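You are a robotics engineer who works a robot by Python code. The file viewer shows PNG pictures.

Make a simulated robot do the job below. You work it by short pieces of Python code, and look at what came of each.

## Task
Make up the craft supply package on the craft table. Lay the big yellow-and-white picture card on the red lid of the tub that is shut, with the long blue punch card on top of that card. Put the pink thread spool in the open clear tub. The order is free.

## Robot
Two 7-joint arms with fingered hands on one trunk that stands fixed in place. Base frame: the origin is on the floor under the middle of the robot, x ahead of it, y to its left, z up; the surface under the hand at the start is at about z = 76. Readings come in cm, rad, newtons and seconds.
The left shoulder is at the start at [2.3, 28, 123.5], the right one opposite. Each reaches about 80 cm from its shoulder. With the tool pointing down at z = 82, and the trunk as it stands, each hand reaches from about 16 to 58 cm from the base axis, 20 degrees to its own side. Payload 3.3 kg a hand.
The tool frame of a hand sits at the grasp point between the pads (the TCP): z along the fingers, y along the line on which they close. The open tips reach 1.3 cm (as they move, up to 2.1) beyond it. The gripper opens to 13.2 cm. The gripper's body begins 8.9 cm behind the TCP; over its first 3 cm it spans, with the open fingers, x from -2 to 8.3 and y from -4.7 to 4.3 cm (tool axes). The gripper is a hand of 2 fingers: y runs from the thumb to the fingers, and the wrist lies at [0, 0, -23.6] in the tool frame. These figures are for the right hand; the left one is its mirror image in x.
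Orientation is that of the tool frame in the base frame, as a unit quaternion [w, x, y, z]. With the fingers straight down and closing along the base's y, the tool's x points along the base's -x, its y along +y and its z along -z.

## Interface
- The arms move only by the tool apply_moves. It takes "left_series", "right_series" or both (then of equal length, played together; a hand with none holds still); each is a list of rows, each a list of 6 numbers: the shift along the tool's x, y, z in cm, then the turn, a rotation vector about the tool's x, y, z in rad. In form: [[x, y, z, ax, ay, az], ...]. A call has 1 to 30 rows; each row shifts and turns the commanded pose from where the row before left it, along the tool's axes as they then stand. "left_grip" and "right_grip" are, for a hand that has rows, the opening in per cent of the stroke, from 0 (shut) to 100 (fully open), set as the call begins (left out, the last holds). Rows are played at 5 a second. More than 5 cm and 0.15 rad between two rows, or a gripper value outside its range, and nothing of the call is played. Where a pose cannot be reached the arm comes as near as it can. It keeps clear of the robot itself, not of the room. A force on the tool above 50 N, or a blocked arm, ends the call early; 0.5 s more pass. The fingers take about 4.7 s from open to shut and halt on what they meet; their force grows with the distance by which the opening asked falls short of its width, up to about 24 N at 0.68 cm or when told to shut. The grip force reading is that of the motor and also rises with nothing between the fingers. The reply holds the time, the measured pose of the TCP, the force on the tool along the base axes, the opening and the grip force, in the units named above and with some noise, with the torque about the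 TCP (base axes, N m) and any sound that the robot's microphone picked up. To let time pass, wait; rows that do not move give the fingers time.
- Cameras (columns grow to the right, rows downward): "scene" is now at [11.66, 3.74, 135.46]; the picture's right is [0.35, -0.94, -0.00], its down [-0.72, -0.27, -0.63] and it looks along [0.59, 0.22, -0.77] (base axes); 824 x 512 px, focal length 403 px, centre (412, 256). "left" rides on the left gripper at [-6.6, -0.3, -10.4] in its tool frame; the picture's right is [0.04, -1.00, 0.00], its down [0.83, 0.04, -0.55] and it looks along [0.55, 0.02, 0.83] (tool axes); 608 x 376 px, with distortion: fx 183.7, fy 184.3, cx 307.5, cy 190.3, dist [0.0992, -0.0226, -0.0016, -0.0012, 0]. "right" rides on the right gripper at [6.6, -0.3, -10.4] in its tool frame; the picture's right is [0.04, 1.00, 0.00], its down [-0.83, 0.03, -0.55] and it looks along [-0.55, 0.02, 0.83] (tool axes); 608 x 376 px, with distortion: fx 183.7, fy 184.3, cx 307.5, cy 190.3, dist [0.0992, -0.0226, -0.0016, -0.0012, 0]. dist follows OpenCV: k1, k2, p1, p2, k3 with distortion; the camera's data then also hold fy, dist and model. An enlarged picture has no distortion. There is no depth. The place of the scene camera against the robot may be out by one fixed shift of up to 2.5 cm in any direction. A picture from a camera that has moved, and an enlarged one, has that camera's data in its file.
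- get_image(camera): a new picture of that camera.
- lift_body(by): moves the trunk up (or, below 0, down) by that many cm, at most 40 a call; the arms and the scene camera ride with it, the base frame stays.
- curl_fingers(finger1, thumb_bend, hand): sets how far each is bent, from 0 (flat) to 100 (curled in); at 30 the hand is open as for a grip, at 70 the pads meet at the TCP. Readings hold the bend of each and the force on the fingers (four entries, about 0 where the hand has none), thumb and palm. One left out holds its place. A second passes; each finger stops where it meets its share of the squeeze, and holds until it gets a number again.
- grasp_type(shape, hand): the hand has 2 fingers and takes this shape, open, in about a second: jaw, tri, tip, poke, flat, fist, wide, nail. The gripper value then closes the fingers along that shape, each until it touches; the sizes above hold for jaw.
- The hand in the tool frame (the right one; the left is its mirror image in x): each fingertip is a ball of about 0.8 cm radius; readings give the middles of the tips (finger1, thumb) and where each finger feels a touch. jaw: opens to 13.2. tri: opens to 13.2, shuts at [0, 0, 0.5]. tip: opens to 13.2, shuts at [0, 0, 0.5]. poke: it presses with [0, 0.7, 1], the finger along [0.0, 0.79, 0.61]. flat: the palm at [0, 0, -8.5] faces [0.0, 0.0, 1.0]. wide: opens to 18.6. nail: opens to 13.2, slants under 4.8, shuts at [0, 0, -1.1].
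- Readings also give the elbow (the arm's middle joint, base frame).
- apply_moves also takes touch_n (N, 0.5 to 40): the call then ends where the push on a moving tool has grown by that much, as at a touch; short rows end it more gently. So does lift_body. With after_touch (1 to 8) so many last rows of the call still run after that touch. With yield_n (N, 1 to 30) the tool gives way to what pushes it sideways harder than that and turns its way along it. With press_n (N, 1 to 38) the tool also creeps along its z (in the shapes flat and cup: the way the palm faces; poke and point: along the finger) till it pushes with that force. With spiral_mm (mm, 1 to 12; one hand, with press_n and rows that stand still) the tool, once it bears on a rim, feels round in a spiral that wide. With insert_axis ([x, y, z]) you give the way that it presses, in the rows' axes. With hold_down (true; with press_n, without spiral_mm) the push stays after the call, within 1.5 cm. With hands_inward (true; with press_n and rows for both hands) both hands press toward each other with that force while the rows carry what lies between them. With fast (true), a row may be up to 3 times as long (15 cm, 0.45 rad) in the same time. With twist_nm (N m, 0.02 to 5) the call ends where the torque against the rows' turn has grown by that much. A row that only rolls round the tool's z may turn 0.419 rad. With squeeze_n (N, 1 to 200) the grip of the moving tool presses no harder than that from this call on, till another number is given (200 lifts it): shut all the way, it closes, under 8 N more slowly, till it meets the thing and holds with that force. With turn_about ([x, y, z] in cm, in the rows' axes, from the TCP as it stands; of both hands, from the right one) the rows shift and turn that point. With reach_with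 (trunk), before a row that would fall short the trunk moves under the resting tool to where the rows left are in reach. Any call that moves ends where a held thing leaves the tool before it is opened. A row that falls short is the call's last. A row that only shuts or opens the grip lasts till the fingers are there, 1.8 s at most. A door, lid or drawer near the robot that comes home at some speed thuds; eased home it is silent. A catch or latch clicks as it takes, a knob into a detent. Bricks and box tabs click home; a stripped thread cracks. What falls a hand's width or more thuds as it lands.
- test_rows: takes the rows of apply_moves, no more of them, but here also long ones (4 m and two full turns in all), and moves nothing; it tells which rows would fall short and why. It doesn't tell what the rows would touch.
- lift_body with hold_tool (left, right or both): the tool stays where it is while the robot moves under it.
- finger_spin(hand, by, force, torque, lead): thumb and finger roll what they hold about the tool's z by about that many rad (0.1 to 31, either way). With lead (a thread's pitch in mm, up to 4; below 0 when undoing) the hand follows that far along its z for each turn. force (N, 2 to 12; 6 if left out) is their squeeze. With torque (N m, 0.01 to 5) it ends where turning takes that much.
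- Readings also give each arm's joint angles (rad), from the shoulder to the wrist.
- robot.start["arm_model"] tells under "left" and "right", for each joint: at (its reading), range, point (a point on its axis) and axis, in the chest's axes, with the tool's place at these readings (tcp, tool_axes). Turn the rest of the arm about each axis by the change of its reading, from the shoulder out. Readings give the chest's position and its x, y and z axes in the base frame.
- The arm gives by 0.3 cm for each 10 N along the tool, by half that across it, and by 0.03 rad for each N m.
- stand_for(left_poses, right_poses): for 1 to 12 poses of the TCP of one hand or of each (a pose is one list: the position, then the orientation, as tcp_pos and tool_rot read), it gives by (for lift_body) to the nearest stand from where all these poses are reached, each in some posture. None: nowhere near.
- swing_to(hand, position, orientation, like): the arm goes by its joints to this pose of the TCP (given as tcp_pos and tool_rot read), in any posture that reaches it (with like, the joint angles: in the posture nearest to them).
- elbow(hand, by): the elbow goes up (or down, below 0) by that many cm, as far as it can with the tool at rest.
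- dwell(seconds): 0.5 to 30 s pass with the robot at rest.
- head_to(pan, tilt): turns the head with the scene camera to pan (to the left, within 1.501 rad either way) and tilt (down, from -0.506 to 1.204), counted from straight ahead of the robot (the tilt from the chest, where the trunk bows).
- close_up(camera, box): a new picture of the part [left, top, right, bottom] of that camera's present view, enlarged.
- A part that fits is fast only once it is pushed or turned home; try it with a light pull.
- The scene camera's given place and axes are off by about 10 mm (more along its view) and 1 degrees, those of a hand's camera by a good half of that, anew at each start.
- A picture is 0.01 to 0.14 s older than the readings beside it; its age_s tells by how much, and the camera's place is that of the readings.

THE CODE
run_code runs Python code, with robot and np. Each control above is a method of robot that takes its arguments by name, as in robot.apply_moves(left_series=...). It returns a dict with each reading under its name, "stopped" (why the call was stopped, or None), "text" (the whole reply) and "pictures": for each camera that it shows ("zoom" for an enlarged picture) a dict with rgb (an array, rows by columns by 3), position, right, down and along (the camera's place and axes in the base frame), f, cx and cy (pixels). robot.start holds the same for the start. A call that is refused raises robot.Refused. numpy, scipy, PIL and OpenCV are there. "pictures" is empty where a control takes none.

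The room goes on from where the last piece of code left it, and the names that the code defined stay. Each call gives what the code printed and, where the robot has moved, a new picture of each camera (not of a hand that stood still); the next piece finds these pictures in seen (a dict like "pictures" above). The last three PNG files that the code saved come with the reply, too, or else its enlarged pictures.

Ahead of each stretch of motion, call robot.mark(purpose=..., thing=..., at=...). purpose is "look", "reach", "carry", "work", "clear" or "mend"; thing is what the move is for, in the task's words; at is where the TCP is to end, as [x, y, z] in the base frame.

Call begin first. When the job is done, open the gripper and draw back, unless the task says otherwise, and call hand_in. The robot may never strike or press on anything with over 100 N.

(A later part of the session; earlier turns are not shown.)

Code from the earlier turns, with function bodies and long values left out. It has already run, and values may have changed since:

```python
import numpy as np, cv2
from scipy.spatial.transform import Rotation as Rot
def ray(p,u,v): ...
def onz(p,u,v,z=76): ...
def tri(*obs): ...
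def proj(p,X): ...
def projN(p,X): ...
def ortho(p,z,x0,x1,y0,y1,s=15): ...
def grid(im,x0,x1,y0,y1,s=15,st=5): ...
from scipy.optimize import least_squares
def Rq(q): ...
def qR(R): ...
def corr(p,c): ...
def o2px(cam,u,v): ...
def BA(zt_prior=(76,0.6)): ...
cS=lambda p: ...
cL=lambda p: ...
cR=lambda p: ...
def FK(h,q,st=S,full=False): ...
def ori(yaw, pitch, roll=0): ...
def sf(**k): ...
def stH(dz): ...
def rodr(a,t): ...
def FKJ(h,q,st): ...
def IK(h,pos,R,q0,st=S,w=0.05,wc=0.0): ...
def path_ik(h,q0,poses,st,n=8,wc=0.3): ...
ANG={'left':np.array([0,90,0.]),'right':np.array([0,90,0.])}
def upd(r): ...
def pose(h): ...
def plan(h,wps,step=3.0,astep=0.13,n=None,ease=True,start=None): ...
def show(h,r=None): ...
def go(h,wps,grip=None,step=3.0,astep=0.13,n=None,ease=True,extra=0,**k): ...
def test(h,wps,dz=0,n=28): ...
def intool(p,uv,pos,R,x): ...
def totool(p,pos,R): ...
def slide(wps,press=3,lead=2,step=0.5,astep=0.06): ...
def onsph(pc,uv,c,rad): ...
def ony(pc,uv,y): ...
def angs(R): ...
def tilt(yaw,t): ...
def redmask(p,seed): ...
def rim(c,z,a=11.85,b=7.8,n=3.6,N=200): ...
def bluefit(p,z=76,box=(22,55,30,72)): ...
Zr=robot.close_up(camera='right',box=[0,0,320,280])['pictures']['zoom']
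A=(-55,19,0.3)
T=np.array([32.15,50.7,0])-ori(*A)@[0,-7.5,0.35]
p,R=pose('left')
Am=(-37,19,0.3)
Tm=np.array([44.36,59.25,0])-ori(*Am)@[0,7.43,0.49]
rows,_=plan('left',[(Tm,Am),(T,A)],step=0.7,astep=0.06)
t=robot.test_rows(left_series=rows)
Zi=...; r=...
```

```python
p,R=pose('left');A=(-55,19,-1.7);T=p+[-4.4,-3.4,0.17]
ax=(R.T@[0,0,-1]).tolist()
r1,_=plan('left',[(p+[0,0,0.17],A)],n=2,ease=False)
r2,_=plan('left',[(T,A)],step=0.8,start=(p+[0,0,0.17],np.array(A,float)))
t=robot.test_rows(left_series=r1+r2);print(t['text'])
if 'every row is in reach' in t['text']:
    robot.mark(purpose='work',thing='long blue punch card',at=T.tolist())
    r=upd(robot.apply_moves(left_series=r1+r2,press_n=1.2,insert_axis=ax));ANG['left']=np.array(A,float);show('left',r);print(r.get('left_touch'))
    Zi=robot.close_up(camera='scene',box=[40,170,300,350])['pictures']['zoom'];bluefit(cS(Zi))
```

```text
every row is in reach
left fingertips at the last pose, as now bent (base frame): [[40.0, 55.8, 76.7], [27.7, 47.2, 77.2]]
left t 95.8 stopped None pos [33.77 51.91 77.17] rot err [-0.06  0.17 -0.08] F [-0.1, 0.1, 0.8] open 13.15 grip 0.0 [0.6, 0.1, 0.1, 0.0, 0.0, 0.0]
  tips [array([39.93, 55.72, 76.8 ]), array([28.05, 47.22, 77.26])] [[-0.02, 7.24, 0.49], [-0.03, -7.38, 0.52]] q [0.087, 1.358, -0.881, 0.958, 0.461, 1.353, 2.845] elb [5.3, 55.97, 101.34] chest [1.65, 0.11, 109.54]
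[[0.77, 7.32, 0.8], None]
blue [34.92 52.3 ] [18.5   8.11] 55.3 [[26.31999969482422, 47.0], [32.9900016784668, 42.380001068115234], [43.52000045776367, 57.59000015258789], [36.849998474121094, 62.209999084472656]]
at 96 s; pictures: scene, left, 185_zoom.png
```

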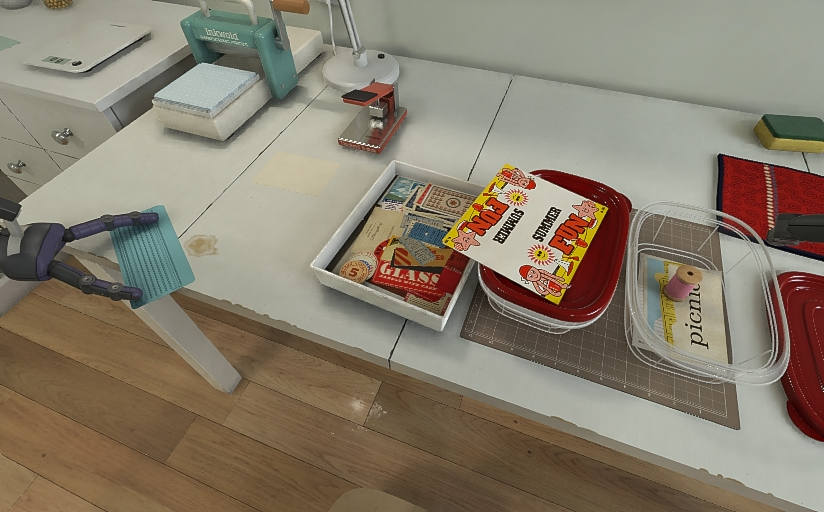

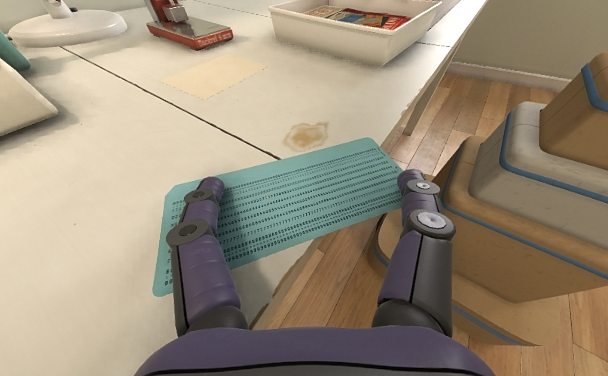

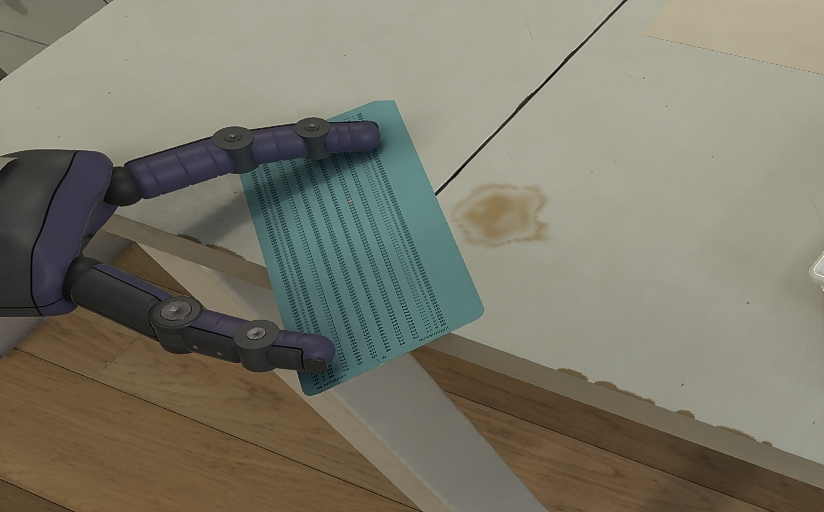

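```python
A=(-45,14,90)
w=[([33.5,51,82],(-54,19,2)),([36,36,90],(-48,15,50)),([39,19,90],(-45,14,85)),([41.6,11.6,86.2],A)]
rows,G=plan('left',w,step=2.5);t=robot.test_rows(left_series=rows);print(t['text'],len(rows))
if 'every row is in reach' in t['text']:
    robot.mark(purpose='mend',thing='big yellow-and-white picture card',at=[44.3,8.8,84.9])
    r=go('left',w,grip=18,step=2.5)
    Zi=robot.close_up(camera='scene',box=[350,140,650,340])['pictures']['zoom']
    Zj=robot.close_up(camera='left',box=[200,50,540,300])['pictures']['zoom']
    Zr=robot.close_up(camera='right',box=[0,0,320,280])['pictures']['zoom']
```

```text
every row is in reach
left fingertips at the last pose, as now bent (base frame): [[42.9, 10.0, 93.1], [40.4, 12.5, 78.8]] 22
left t 102.2 stopped None pos [41.27 11.46 86.15] rot err [-0.06  0.27 -0.17] F [-0.3, -0.1, 0.7] open 2.41 grip 0.1 [0.1, 0.1, 0.0, 0.0, 0.1, 0.0]
  tips [array([41.91, 10.8 , 87.93]), array([41.15, 11.59, 84.01])] [[-0.02, 1.95, 0.46], [0.01, -2.12, 0.35]] q [0.033, 0.562, -0.216, 2.314, -0.634, -0.443, 0.792] elb [5.34, 42.75, 84.31] chest [1.59, 0.07, 109.5]
at 102 s; pictures: scene, left, 189_zoom.png, 190_zoom.png, 191_zoom.png
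```

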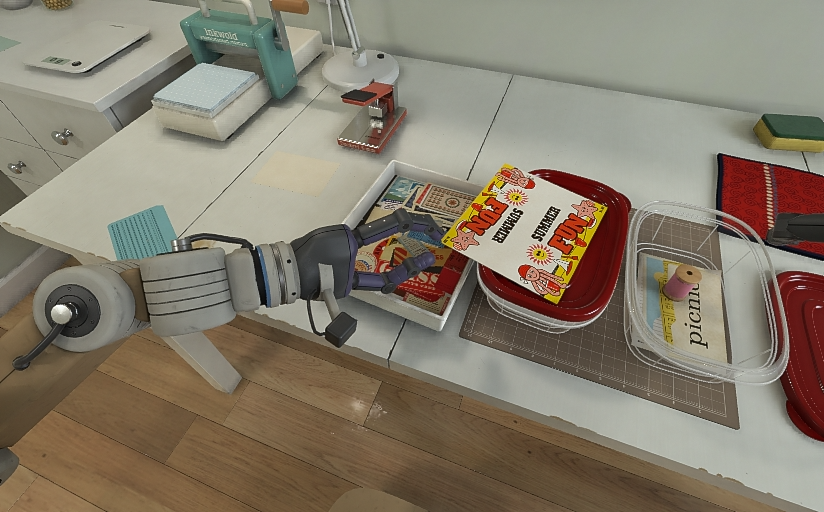

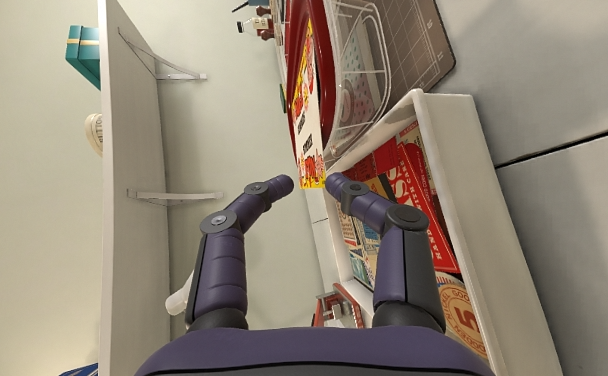

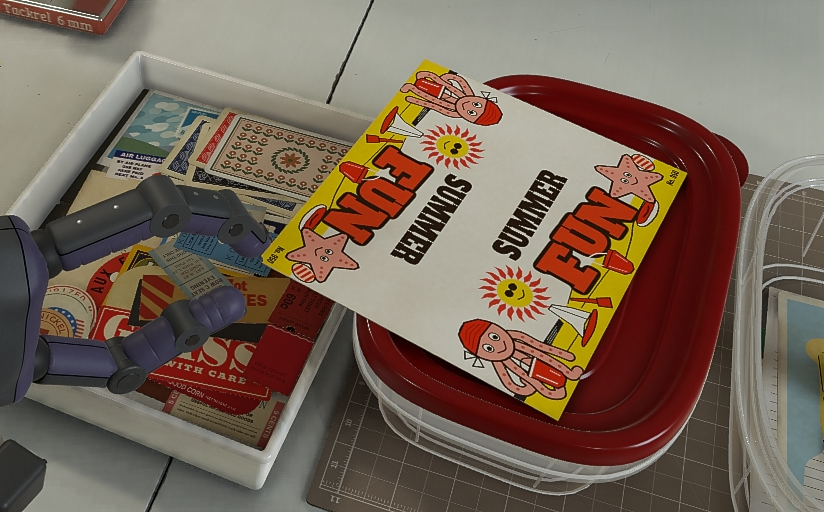

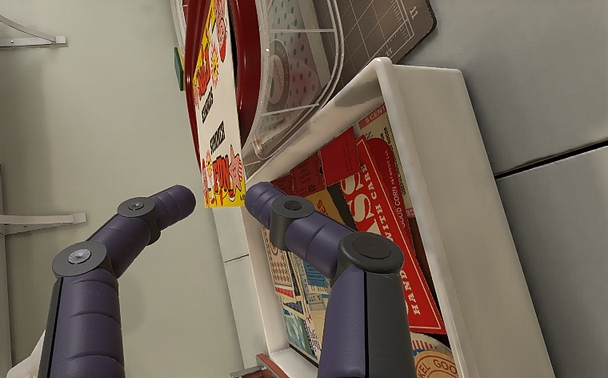

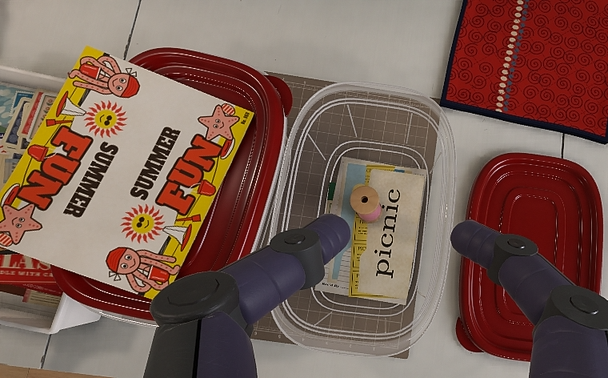

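```python
NL=tri((cS(Zi),261,261),(cL(Zj),244,206));FL=tri((cS(Zi),424,58),(cL(Zj),205,208),(cR(Zr),86,45));FR=tri((cS(Zi),687,171),(cR(Zr),255,112));NR=tri((cS(Zi),559,421),(cL(seen['left']),310,18))
print(NL,FL,FR,NR)
# lid pose: fit a rounded outline to edge pixels of the rim (scene: far side silhouette, near side lower skirt; right camera)
E=[(cS(Zi),uv,83.45) for uv in[(490,80),(520,74),(560,77),(610,89),(660,106),(700,123)]]+[(cS(Zi),uv,82.7) for uv in[(741,205),(735,262),(720,330),(700,395),(678,438),(650,460),(600,466),(540,457),(480,440),(420,415),(380,382),(359,342)]]+[(cR(Zr),uv,83.3) for uv in[(133,58),(165,47),(210,53)]]
EP=np.array([onz(p_,*uv,z_) for p_,uv,z_ in E])
def f(x):
    c,s_=np.cos(x[2]),np.sin(x[2]);d=EP[:,:2]-x[:2];u=d@[c,s_];v=d@[-s_,c]
    return np.r_[((abs(u/x[3])**x[5]+abs(v/x[4])**x[5])**(1/x[5])-1)*10,(x[3]-11.85)*.5,(x[4]-7.85)*.5]
s_=least_squares(f,[51,-2,-.05,11.85,7.85,3.6]);print(s_.x,np.degrees(s_.x[2]),s_.fun)
```

```text
(array([44.03, 10.92, 84.4 ]), [0.08, 0.08]) (array([61.58,  6.98, 84.07]), [0.09, 0.07, 0.1]) (array([58.39, -7.49, 82.99]), [0.04, 0.04]) (array([41.09, -3.38, 83.12]), [0.26, 0.26])
[51.08 -1.89 -0.09 11.99  8.05  3.33] -5.222092476496543 [-0.2  -0.12 -0.05 -0.03 -0.19 -0.07  0.13  0.02 -0.05 -0.09  0.06  0.06
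 -0.13 -0.06  0.12  0.12 -0.04 -0.09  0.28  0.21  0.18  0.07  0.1 ]
at 102 s; pictures: none, as the robot has not moved
```

```python
A=(-45,12,90);T=np.array([44.8,8.5,84.55])-0.45*ori(*A)[:,2];print(T)
r=go('left',[([42.3,10.6,85.0],(-45,13,90)),(T,A)],step=0.6,touch_n=2.5)
Zi=robot.close_up(camera='scene',box=[350,140,650,340])['pictures']['zoom']
Zj=robot.close_up(camera='left',box=[200,50,540,300])['pictures']['zoom']
```

```text
[44.49  8.81 84.64]
left t 104.7 stopped None pos [44.51  8.9  84.59] rot err [-0.15 -0.19 -0.11] F [0.6, 0.0, 0.8] open 2.41 grip 0.0 [0.0, 0.0, 0.1, 0.1, 0.0, 0.1]
  tips [array([45.09,  8.28, 86.41]), array([44.45,  8.97, 82.44])] [[-0.02, 1.95, 0.46], [0.01, -2.12, 0.35]] q [0.098, 0.435, -0.288, 2.138, -0.576, -0.4, 0.621] elb [6.75, 39.39, 82.98] chest [1.61, 0.04, 109.5]
at 105 s; pictures: scene, left, 194_zoom.png, 195_zoom.png
```

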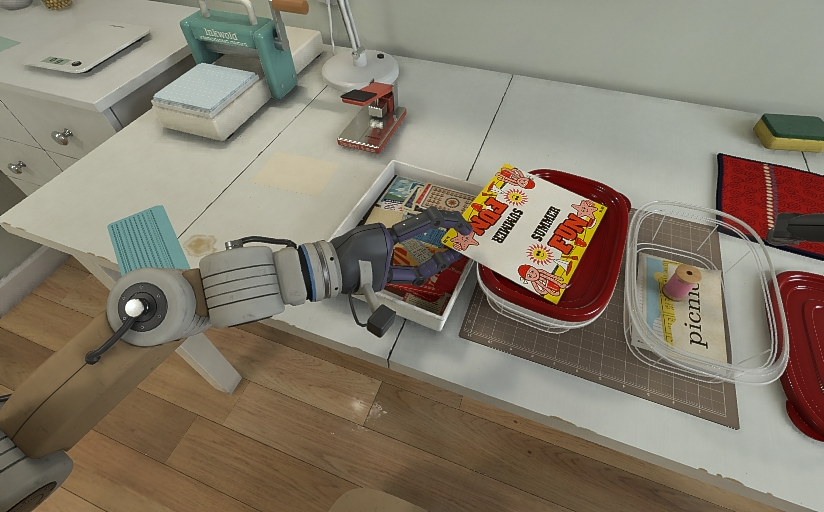

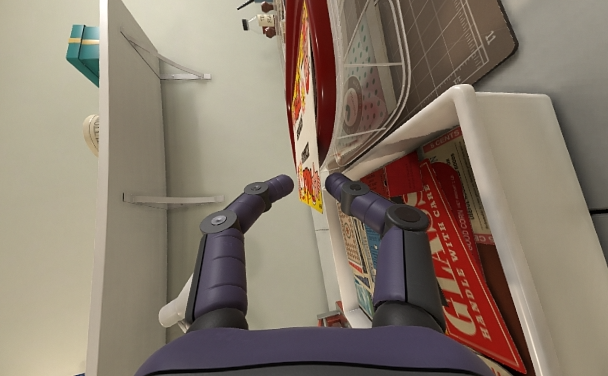

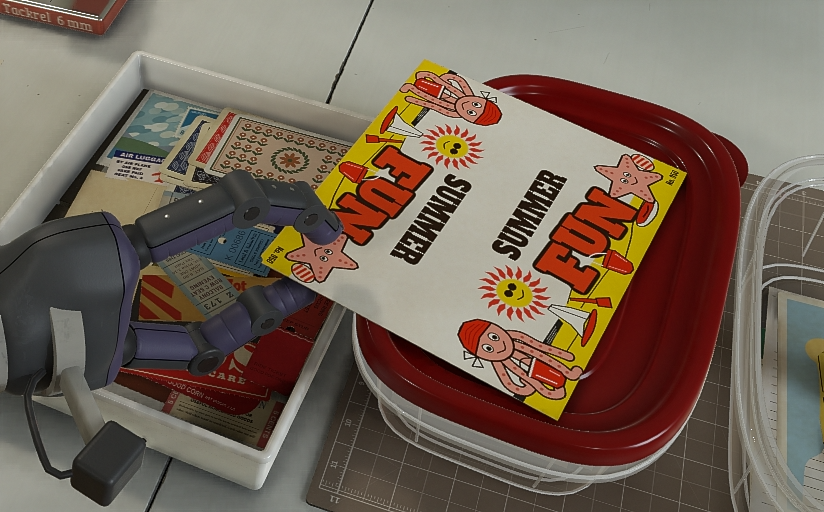

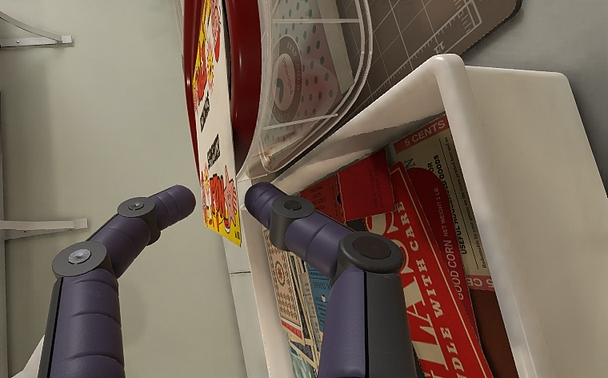

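```python
r=upd(robot.apply_moves(left_series=[[0]*6],left_grip=0,squeeze_n=5));show('left',r)
r=go('left',[([44.5,8.9,87],(-45,9,90)),([44.5,8.7,90],(-45,-1,90))],step=1.0,astep=0.05)
Zi=robot.close_up(camera='scene',box=[350,120,680,340])['pictures']['zoom']
Zj=robot.close_up(camera='left',box=[160,0,540,280])['pictures']['zoom']
Zr=robot.close_up(camera='right',box=[0,0,320,280])['pictures']['zoom']
```

```text
left t 106.2 stopped None pos [44.5   8.92 84.58] rot err [-0.15 -0.19 -0.11] F [0.4, -0.5, -0.3] open 0.0 grip 5.3 [3.0, 0.0, 0.0, 0.0, 3.0, 0.0]
  tips [array([44.88,  8.45, 85.06]), array([44.69,  8.79, 83.77])] [[-0.06, 0.59, 0.49], [0.04, -0.75, 0.39]] q [0.096, 0.435, -0.288, 2.14, -0.576, -0.4, 0.621] elb [6.75, 39.39, 82.98] chest [1.61, 0.05, 109.5]
left t 108.3 stopped None pos [44.57  8.78 90.19] rot err [ 0.21 -0.2   0.23] F [-0.5, 0.6, -1.1] open 0.0 grip 4.1 [4.4, 0.0, 0.0, 0.0, 4.4, 0.0]
  tips [array([44.86,  8.47, 90.66]), array([44.89,  8.53, 89.45])] [[-0.01, 0.46, 0.43], [0.04, -0.75, 0.39]] q [0.047, 0.382, -0.246, 2.161, -0.482, -0.23, 0.534] elb [5.5, 38.23, 82.3] chest [1.6, 0.04, 109.5]
at 108 s; pictures: scene, left, 199_zoom.png, 200_zoom.png, 201_zoom.png
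```

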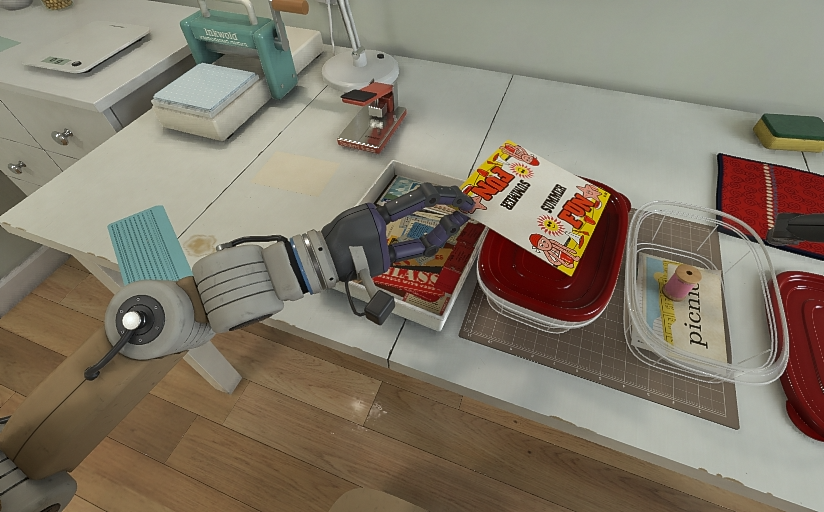

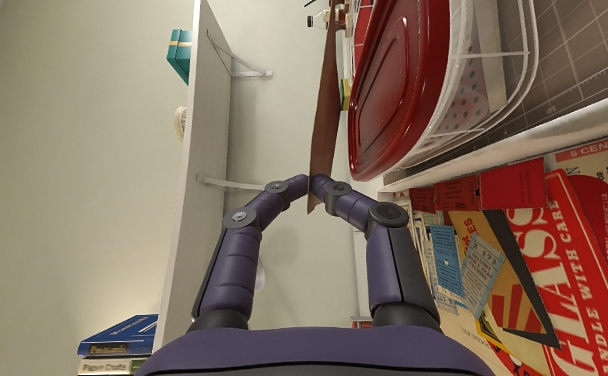

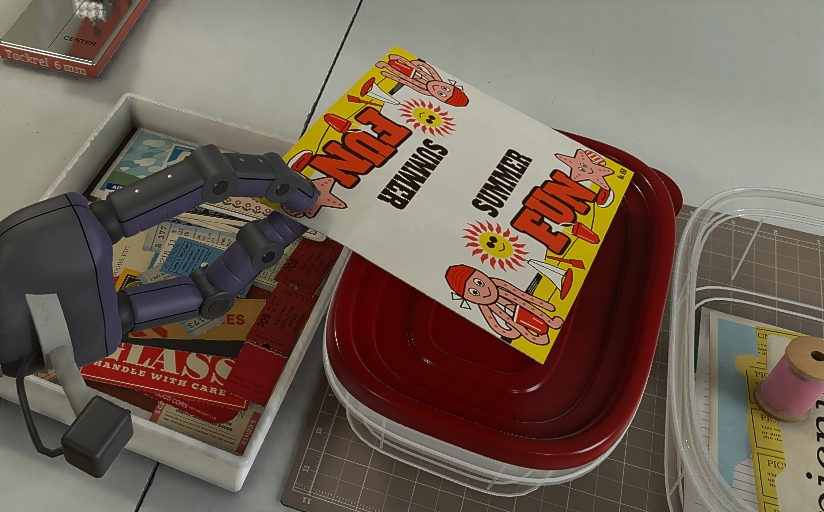

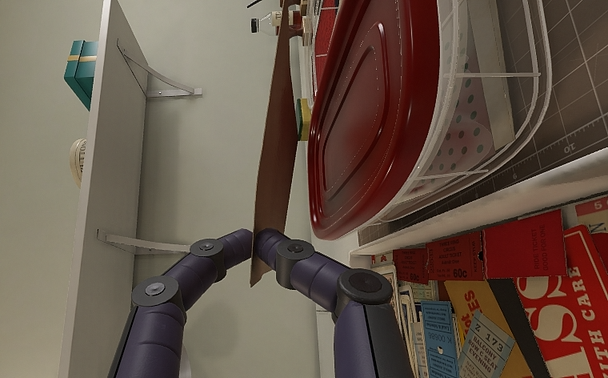

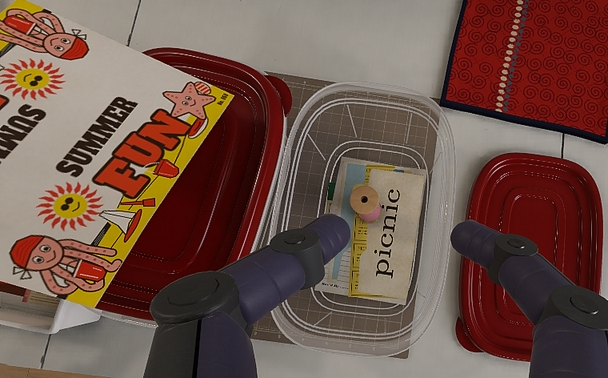

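```python
FR=tri((cS(Zi),634,173),(cR(Zr),234,96));NR=tri((cS(Zi),543,364),(cR(Zr),91,309));print(FR,NR,tri((cS(Zi),430,117),(cR(Zr),25,81)),tri((cS(Zi),495,245),(cR(Zr),68,207)))
p,R=pose('left');pin=p+R@[0,-0.1,.42];print(pin)
d=FR[0]-NR[0];cy=np.degrees(np.arctan2(d[1],d[0]));print('card yaw',cy)
LC=np.array([51.1,-1.85]);ly=np.radians(-4.7);u=np.array([np.cos(ly),np.sin(ly)]);v=np.array([-u[1],u[0]])
print('goal FR',LC+8.9*u-7.5*v,'NR',LC-8.9*u-7.5*v,'pin',LC-7.6*u+5.1*v)
dy=-4.7-(-13.0);Rz=Rot.from_rotvec([0,0,np.radians(dy)]).as_matrix()
print('FR rel',Rz@(FR[0]-pin),'NR rel',Rz@(NR[0]-pin))
```

```text
(array([58.15, -7.09, 85.28]), [0.05, 0.05]) (array([40.9 , -3.48, 88.23]), [0.03, 0.03]) (array([54.99,  4.07, 88.56]), [0.06, 0.06]) (array([47.05, -0.54, 88.32]), [0.02, 0.02])
[44.87  8.48 90.1 ]
card yaw -11.841386224714382
goal FR [ 59.36 -10.05] NR [41.62 -8.6 ] pin [43.94  3.86]
FR rel [ 15.39 -13.5   -4.82] NR rel [ -2.2  -12.41  -1.87]
at 108 s; pictures: none, as the robot has not moved
```

```python
B=(-36.7,11,90);T=np.array([43.95,3.7,87.9])-ori(*B)@[0,-0.1,.42]
w=[([T[0],T[1]+0.3,90.0],(-37,-1,90)),(T,B)]
rows,G=plan('left',w+[(T+[-3.2,1.0,0.1],B)],step=1.0,astep=0.05);t=robot.test_rows(left_series=rows);print(t['text'])
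if 'every row is in reach' in t['text']:
    robot.mark(purpose='mend',thing='big yellow-and-white picture card',at=T.tolist())
    r=go('left',w,step=1.0,astep=0.05)
    Zi=robot.close_up(camera='scene',box=[400,140,700,340])['pictures']['zoom']
    Zj=robot.close_up(camera='left',box=[160,0,540,280])['pictures']['zoom']
    Zr=robot.close_up(camera='right',box=[0,0,320,280])['pictures']['zoom']
```

```text
every row is in reach
left fingertips at the last pose, as now bent (base frame): [[40.9, 4.5, 88.5], [40.6, 4.7, 87.2]]
left t 110.9 stopped None pos [43.6   3.89 87.87] rot err [-0.26  0.15  0.11] F [0.0, -0.7, 0.3] open 0.0 grip 5.5 [4.2, 0.1, 0.1, 0.1, 4.2, 0.0]
  tips [array([44.  ,  3.58, 88.24]), array([43.81,  3.78, 87.06])] [[-0.01, 0.46, 0.43], [0.04, -0.75, 0.39]] q [0.017, 0.119, -0.41, 2.255, -0.325, -0.742, 0.278] elb [4.68, 30.51, 80.5] chest [1.58, -0.03, 109.64]
at 111 s; pictures: scene, left, 205_zoom.png, 206_zoom.png, 207_zoom.png
```

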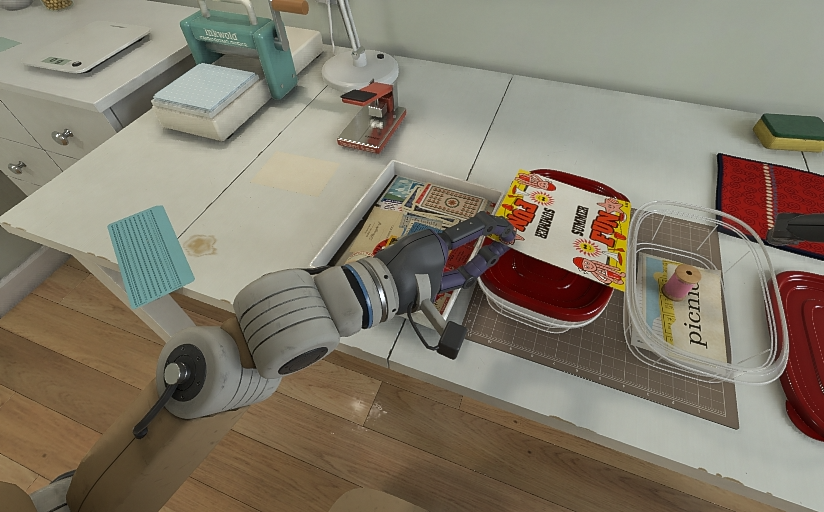

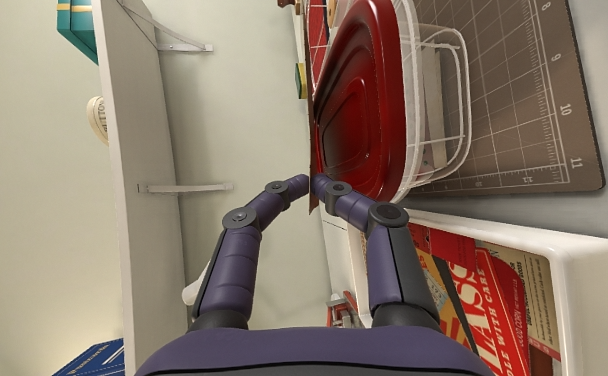

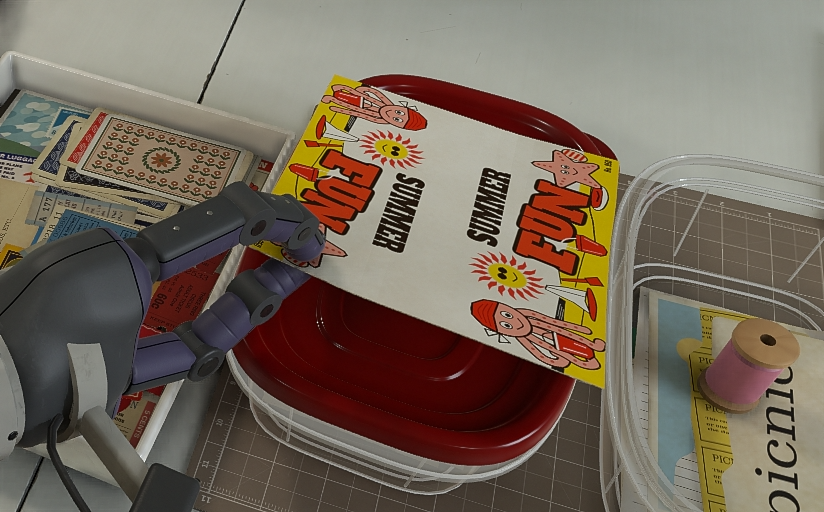

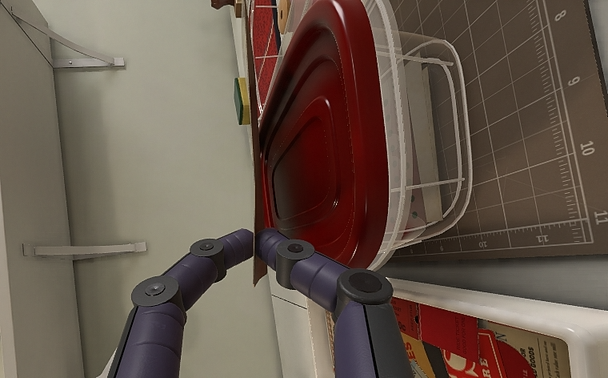

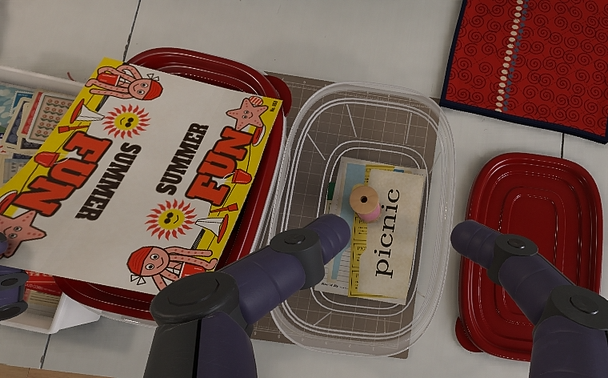

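```python
print(tri((cS(Zi),334,74),(cR(Zr),104,57)),tri((cS(Zi),618,160),(cR(Zr),281,101)))
p,R=pose('left');d=np.array([-3.2,0.9,0.1])
robot.mark(purpose='clear',thing='big yellow-and-white picture card',at=(p+d).tolist())
r=upd(robot.apply_moves(left_series=[[0]*6],left_grip=10));show('left',r)
r=upd(robot.apply_moves(left_series=[list(map(float,R.T@d))+[0,0,0]]));show('left',r)
Zi=robot.close_up(camera='scene',box=[400,140,700,340])['pictures']['zoom']
Zr=robot.close_up(camera='right',box=[0,0,320,280])['pictures']['zoom']
Zb0=robot.close_up(camera='scene',box=[50,190,250,320])['pictures']['zoom'];bluefit(cS(Zb0))
```

```text
(array([60.4 ,  4.71, 84.45]), [0.07, 0.07]) (array([ 59.17, -10.04,  83.85]), [0.04, 0.04])
left t 111.9 stopped None pos [43.61  3.88 87.86] rot err [-0.2   0.19  0.07] F [0.3, 0.3, -0.6] open 1.44 grip 0.0 [0.0, 0.0, 0.1, 0.1, 0.1, 0.0]
  tips [array([44.3 ,  3.35, 89.14]), array([43.67,  3.81, 86.38])] [[-0.02, 1.42, 0.61], [-0.01, -1.44, 0.37]] q [0.017, 0.12, -0.41, 2.255, -0.326, -0.742, 0.278] elb [4.68, 30.51, 80.5] chest [1.58, -0.04, 109.64]
left t 112.7 stopped None pos [40.38  4.72 88.21] rot err [-0.2   0.19  0.07] F [-0.8, 0.8, 0.6] open 1.43 grip 0.1 [0.0, 0.0, 0.0, 0.1, 0.0, 0.0]
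  tips [array([41.  ,  4.28, 89.53]), array([40.44,  4.65, 86.73])] [[0.01, 1.44, 0.5], [-0.01, -1.44, 0.37]] q [-0.093, 0.15, -0.412, 2.365, -0.304, -0.749, 0.248] elb [1.26, 31.21, 80.48] chest [1.64, 0.02, 109.6]
blue [34.91 52.27] [18.59  8.18] 55.4 [[26.260000228881836, 46.939998626708984], [32.9900016784668, 42.29999923706055], [43.54999923706055, 57.599998474121094], [36.81999969482422, 62.25]]
at 113 s; pictures: scene, left, 211_zoom.png, 212_zoom.png, 213_zoom.png
```

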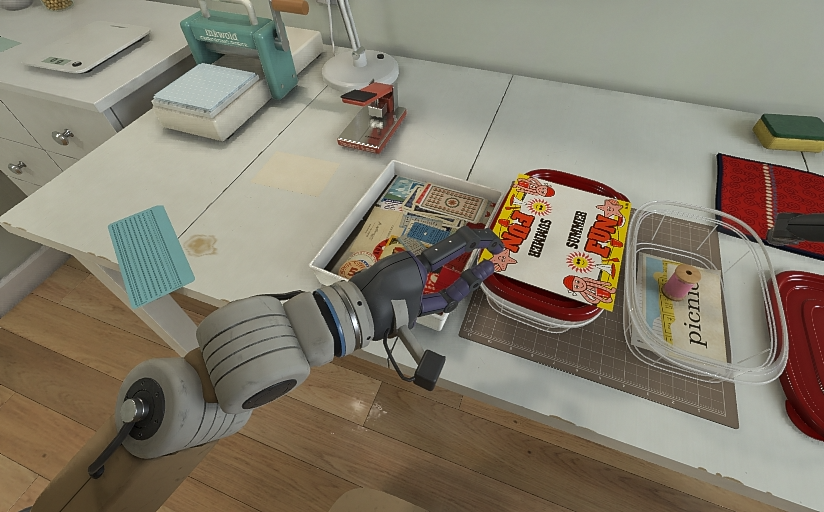

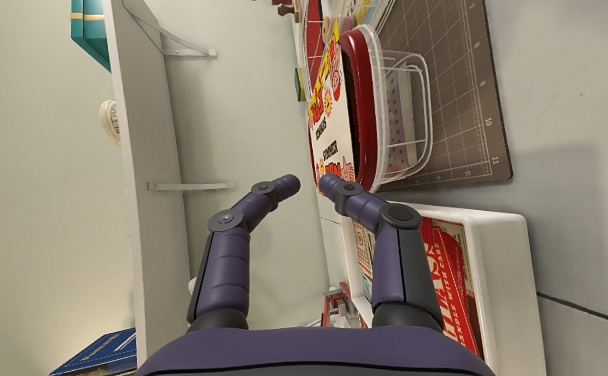

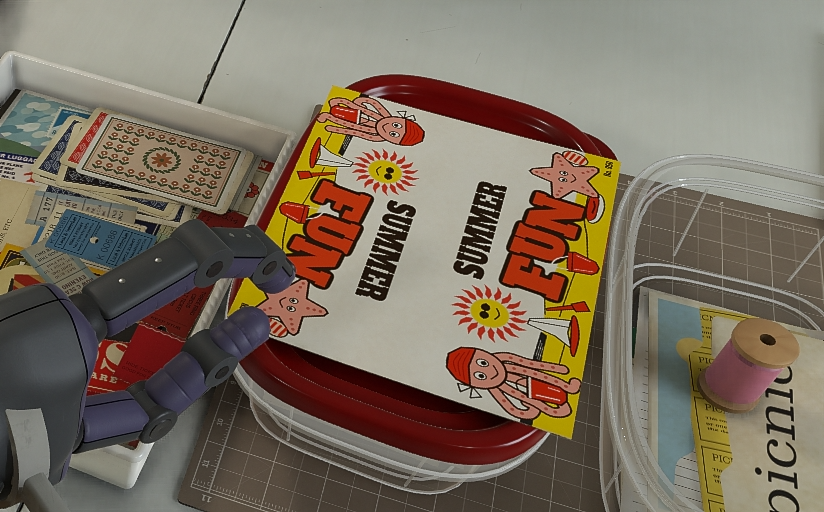

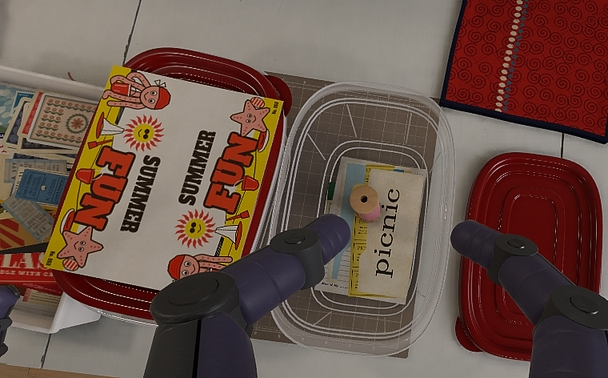

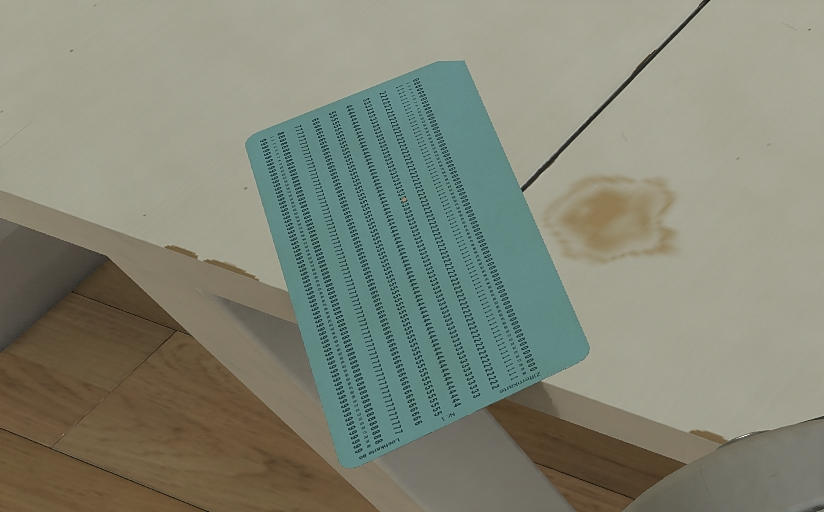

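```python
cs=[tri((cS(Zi),333,85),(cR(Zr),112,65))[0],tri((cS(Zi),619,160),(cR(Zr),283,101))[0],onz(cS(Zi),571,439,83.85),onz(cR(Zr),41,266,83.85)];print(cs);PC=np.mean(cs,0);d=cs[0]+cs[1]-cs[2]-cs[3];PY=np.degrees(np.arctan2(d[1],d[0]));print(PC,PY)
def tiltc(yaw,t,cy): 
    a=np.radians(cy);return angs(Rot.from_rotvec(np.radians(t)*np.array([-np.sin(a),np.cos(a),0])).as_matrix()@ori(yaw,0,90))
for y0 in(0,8):
    A=(y0,0,90);py=y0-55.4+PY
    w=[([36.5,20,88.8],(-38,5,90)),([28,37,84],(-20,0,90)),([26.2,42.3,76.1],A)]
    test('left',w+[([29.65,46,76.05],A),([30.5,45,87],(y0-12,0,90)),([38,22,90],(-38,0,90)),([43.5,-1,90.3],(py,0,90)),([43.5,-1,89],tiltc(py,16,PY)),([40,-0.7,89],tiltc(py,16,PY))],n=30)
```

```text
[array([60.2 ,  4.62, 83.87]), array([ 59.28, -10.14,  83.74]), array([41.31, -8.87, 83.85]), array([42.66,  5.81, 83.85])]
[50.86 -2.14 83.83] -3.967833090126673
every row is in reach
left fingertips at the last pose, as now bent (base frame): [[40.6, -1.1, 90.2], [39.7, -1.0, 87.3]]
every row is in reach
left fingertips at the last pose, as now bent (base frame): [[40.6, -1.1, 90.1], [39.8, -1.0, 87.3]]
at 113 s; pictures: scene
```

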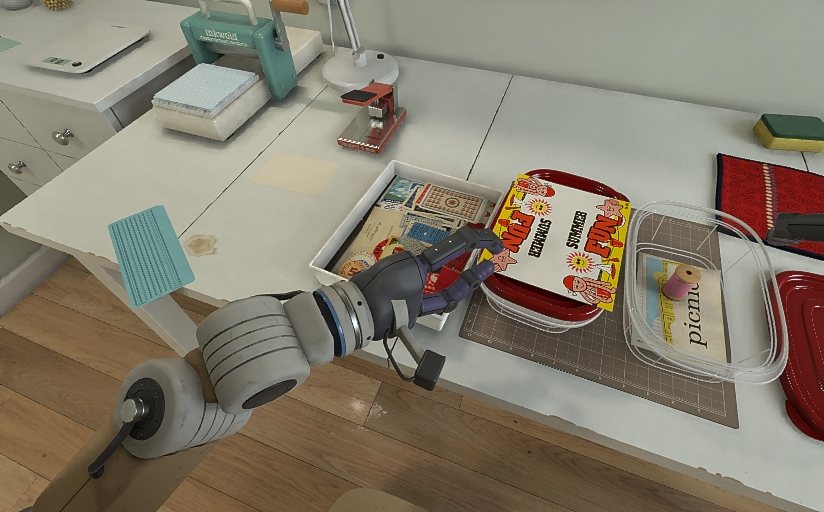

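```python
A=(8,0,90)
w=[([39.5,8,89.2],(-38,9,90)),([36.5,20,89],(-38,5,90)),([28,37,84],(-18,0,90)),([26.4,42.5,76.2],A)]
rows,G=plan('left',w,step=2.6);t=robot.test_rows(left_series=rows);print(t['text'],len(rows))
if 'every row is in reach' in t['text']:
    robot.mark(purpose='reach',thing='long blue punch card',at=[29.65,46,76.05])
    r=go('left',w,grip=22,step=2.6)
    Zb0=robot.close_up(camera='scene',box=[30,190,270,350])['pictures']['zoom'];bluefit(cS(Zb0))
    Zj=robot.close_up(camera='left',box=[190,80,430,280])['pictures']['zoom']
```

```text
every row is in reach
left fingertips at the last pose, as now bent (base frame): [[27.1, 42.7, 77.6], [27.0, 42.7, 74.6]] 20
left t 117.0 stopped None pos [26.57 42.5  76.16] rot err [ 0.24 -0.21 -0.2 ] F [-0.3, 0.5, -0.2] open 2.87 grip 0.1 [0.1, 0.0, 0.1, 0.1, 0.1, 0.0]
  tips [array([27.  , 42.6 , 78.48]), array([27.12, 42.61, 73.92])] [[0.05, 2.32, 0.45], [0.03, -2.24, 0.55]] q [-0.887, 0.115, 0.309, 1.99, 0.049, 0.489, 0.337] elb [-18.75, 32.2, 90.52] chest [1.43, -0.1, 109.61]
blue [34.91 52.28] [18.6   8.18] 55.4 [[26.270000457763672, 46.939998626708984], [33.0, 42.29999923706055], [43.54999923706055, 57.61000061035156], [36.81999969482422, 62.25]]
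at 117 s; pictures: scene, left, 220_zoom.png, 221_zoom.png
```

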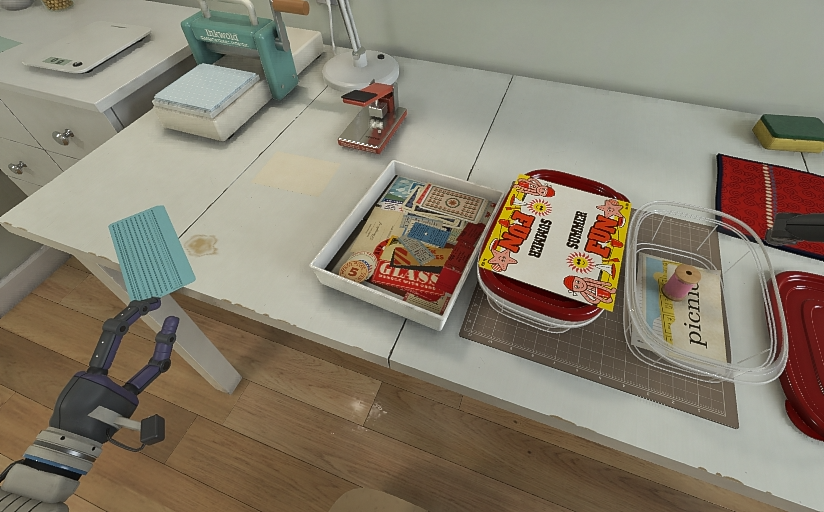

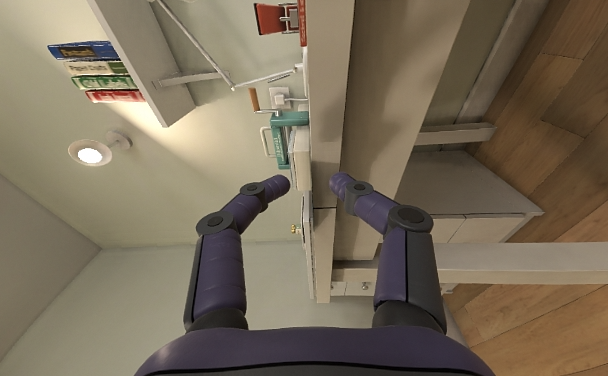

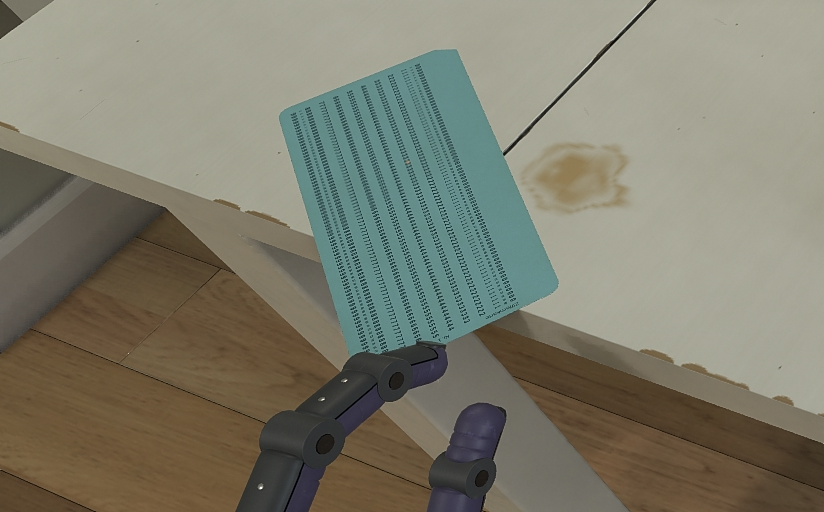

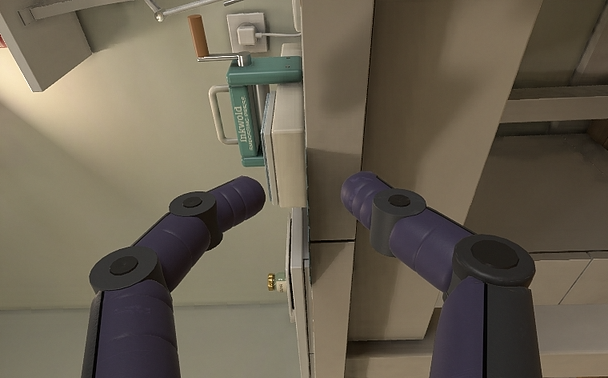

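```python
T=np.array([30.05,46.05,76.05])-0.45*ori(*A)[:,2]
r=go('left',[(T,A)],step=0.6,touch_n=2.5)
Zb0=robot.close_up(camera='scene',box=[30,190,270,350])['pictures']['zoom'];rc=bluefit(cS(Zb0))
if not r['stopped'] and np.linalg.norm(np.array(rc[0])-[34.91,52.28])<0.4:
    r=upd(robot.apply_moves(left_series=[[0]*6],left_grip=0,squeeze_n=5));show('left',r)
    Zb0=robot.close_up(camera='scene',box=[30,190,270,350])['pictures']['zoom'];rc=bluefit(cS(Zb0))
```

```text
left t 119.6 stopped None pos [29.56 46.13 76.07] rot err [-0.08  0.28 -0.38] F [0.1, 0.2, -0.1] open 2.87 grip 0.0 [0.1, 0.0, 0.0, 0.1, 0.0, 0.0]
  tips [array([30.01, 46.24, 78.39]), array([30.09, 46.23, 73.83])] [[0.05, 2.32, 0.45], [0.03, -2.24, 0.55]] q [-0.798, 0.202, 0.37, 1.93, 0.03, 0.424, 0.419] elb [-16.54, 34.84, 89.01] chest [1.44, -0.08, 109.61]
blue [34.9  52.26] [18.63  8.17] 55.4 [[26.25, 46.91999816894531], [32.97999954223633, 42.279998779296875], [43.54999923706055, 57.61000061035156], [36.83000183105469, 62.25]]
left t 121.1 stopped None pos [29.57 46.14 76.08] rot err [-0.08  0.28 -0.38] F [-0.2, 0.3, 0.4] open 0.01 grip 4.5 [3.6, 0.1, 0.1, 0.0, 3.5, 0.0]
  tips [array([30.03, 46.15, 76.88]), array([30.08, 46.17, 75.52])] [[-0.05, 0.8, 0.45], [-0.04, -0.56, 0.51]] q [-0.796, 0.202, 0.37, 1.93, 0.03, 0.422, 0.419] elb [-16.54, 34.84, 89.01] chest [1.45, -0.07, 109.61]
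blue [34.96 52.42] [18.43  8.23] 55.2 [[26.329999923706055, 47.189998626708984], [33.08000183105469, 42.5], [43.599998474121094, 57.63999938964844], [36.849998474121094, 62.33000183105469]]
at 121 s; pictures: scene, left, 224_zoom.png, 226_zoom.png
```

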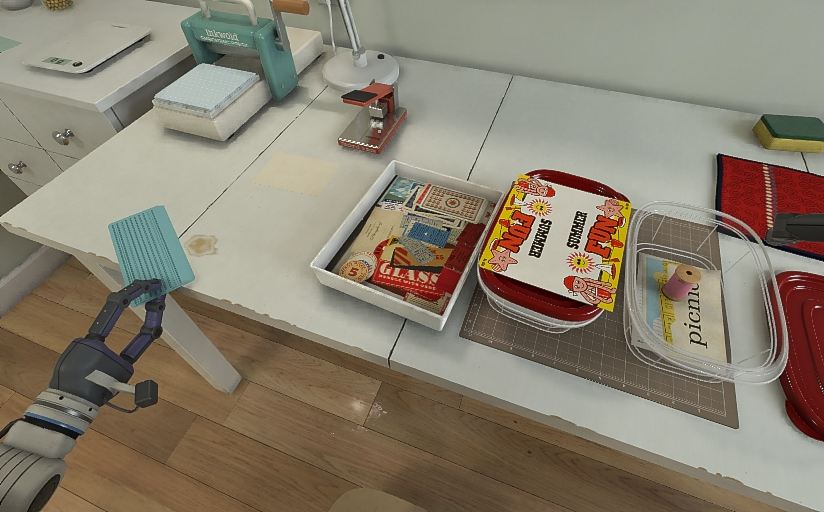

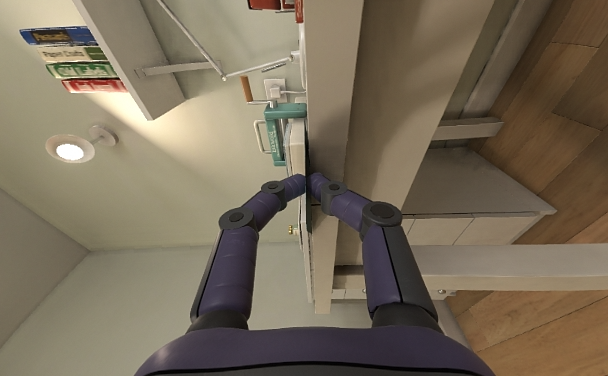

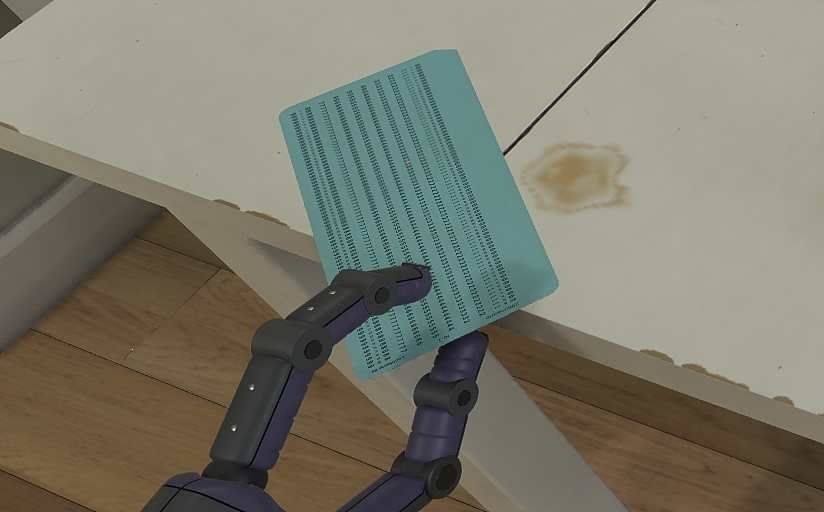

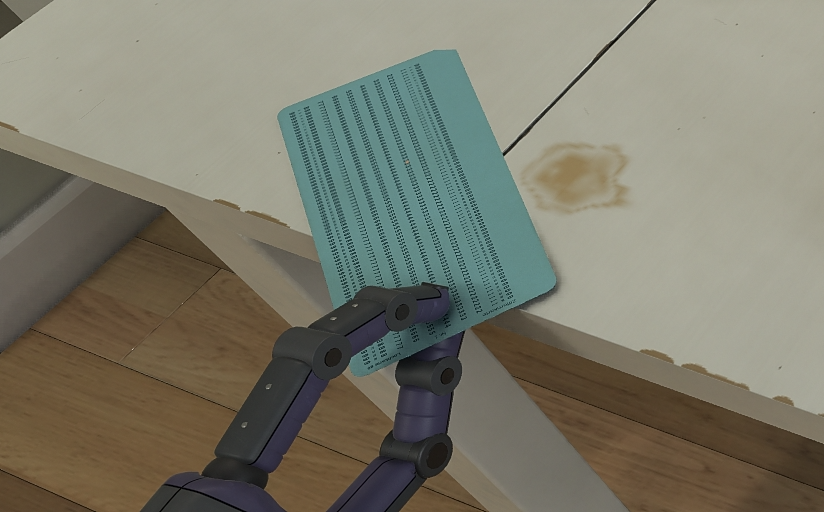

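```python
robot.mark(purpose='carry',thing='long blue punch card',at=[43.5,-1,89])
r=go('left',[([29.6,46.1,80],A),([30.3,45,85.5],(0,0,90)),([32,39,89],(-18,0,90))],step=1.6,astep=0.09)
Zb0=robot.close_up(camera='scene',box=[0,110,330,330])['pictures']['zoom']
Zj=robot.close_up(camera='left',box=[190,100,430,300])['pictures']['zoom']
```

```text
left t 124.2 stopped None pos [32.08 39.23 88.99] rot err [-0.11  0.02  0.17] F [-0.1, 0.2, 0.5] open 0.01 grip 4.8 [4.8, 0.0, 0.1, 0.0, 4.9, 0.0]
  tips [array([32.49, 39.05, 89.79]), array([32.5 , 39.13, 88.57])] [[-0.05, 0.8, 0.45], [0.03, -0.42, 0.43]] q [-0.967, 0.501, 0.641, 2.3, -0.206, 0.342, 0.744] elb [-16.85, 43.62, 95.01] chest [1.56, 0.1, 109.52]
at 124 s; pictures: scene, left, 229_zoom.png, 230_zoom.png
```

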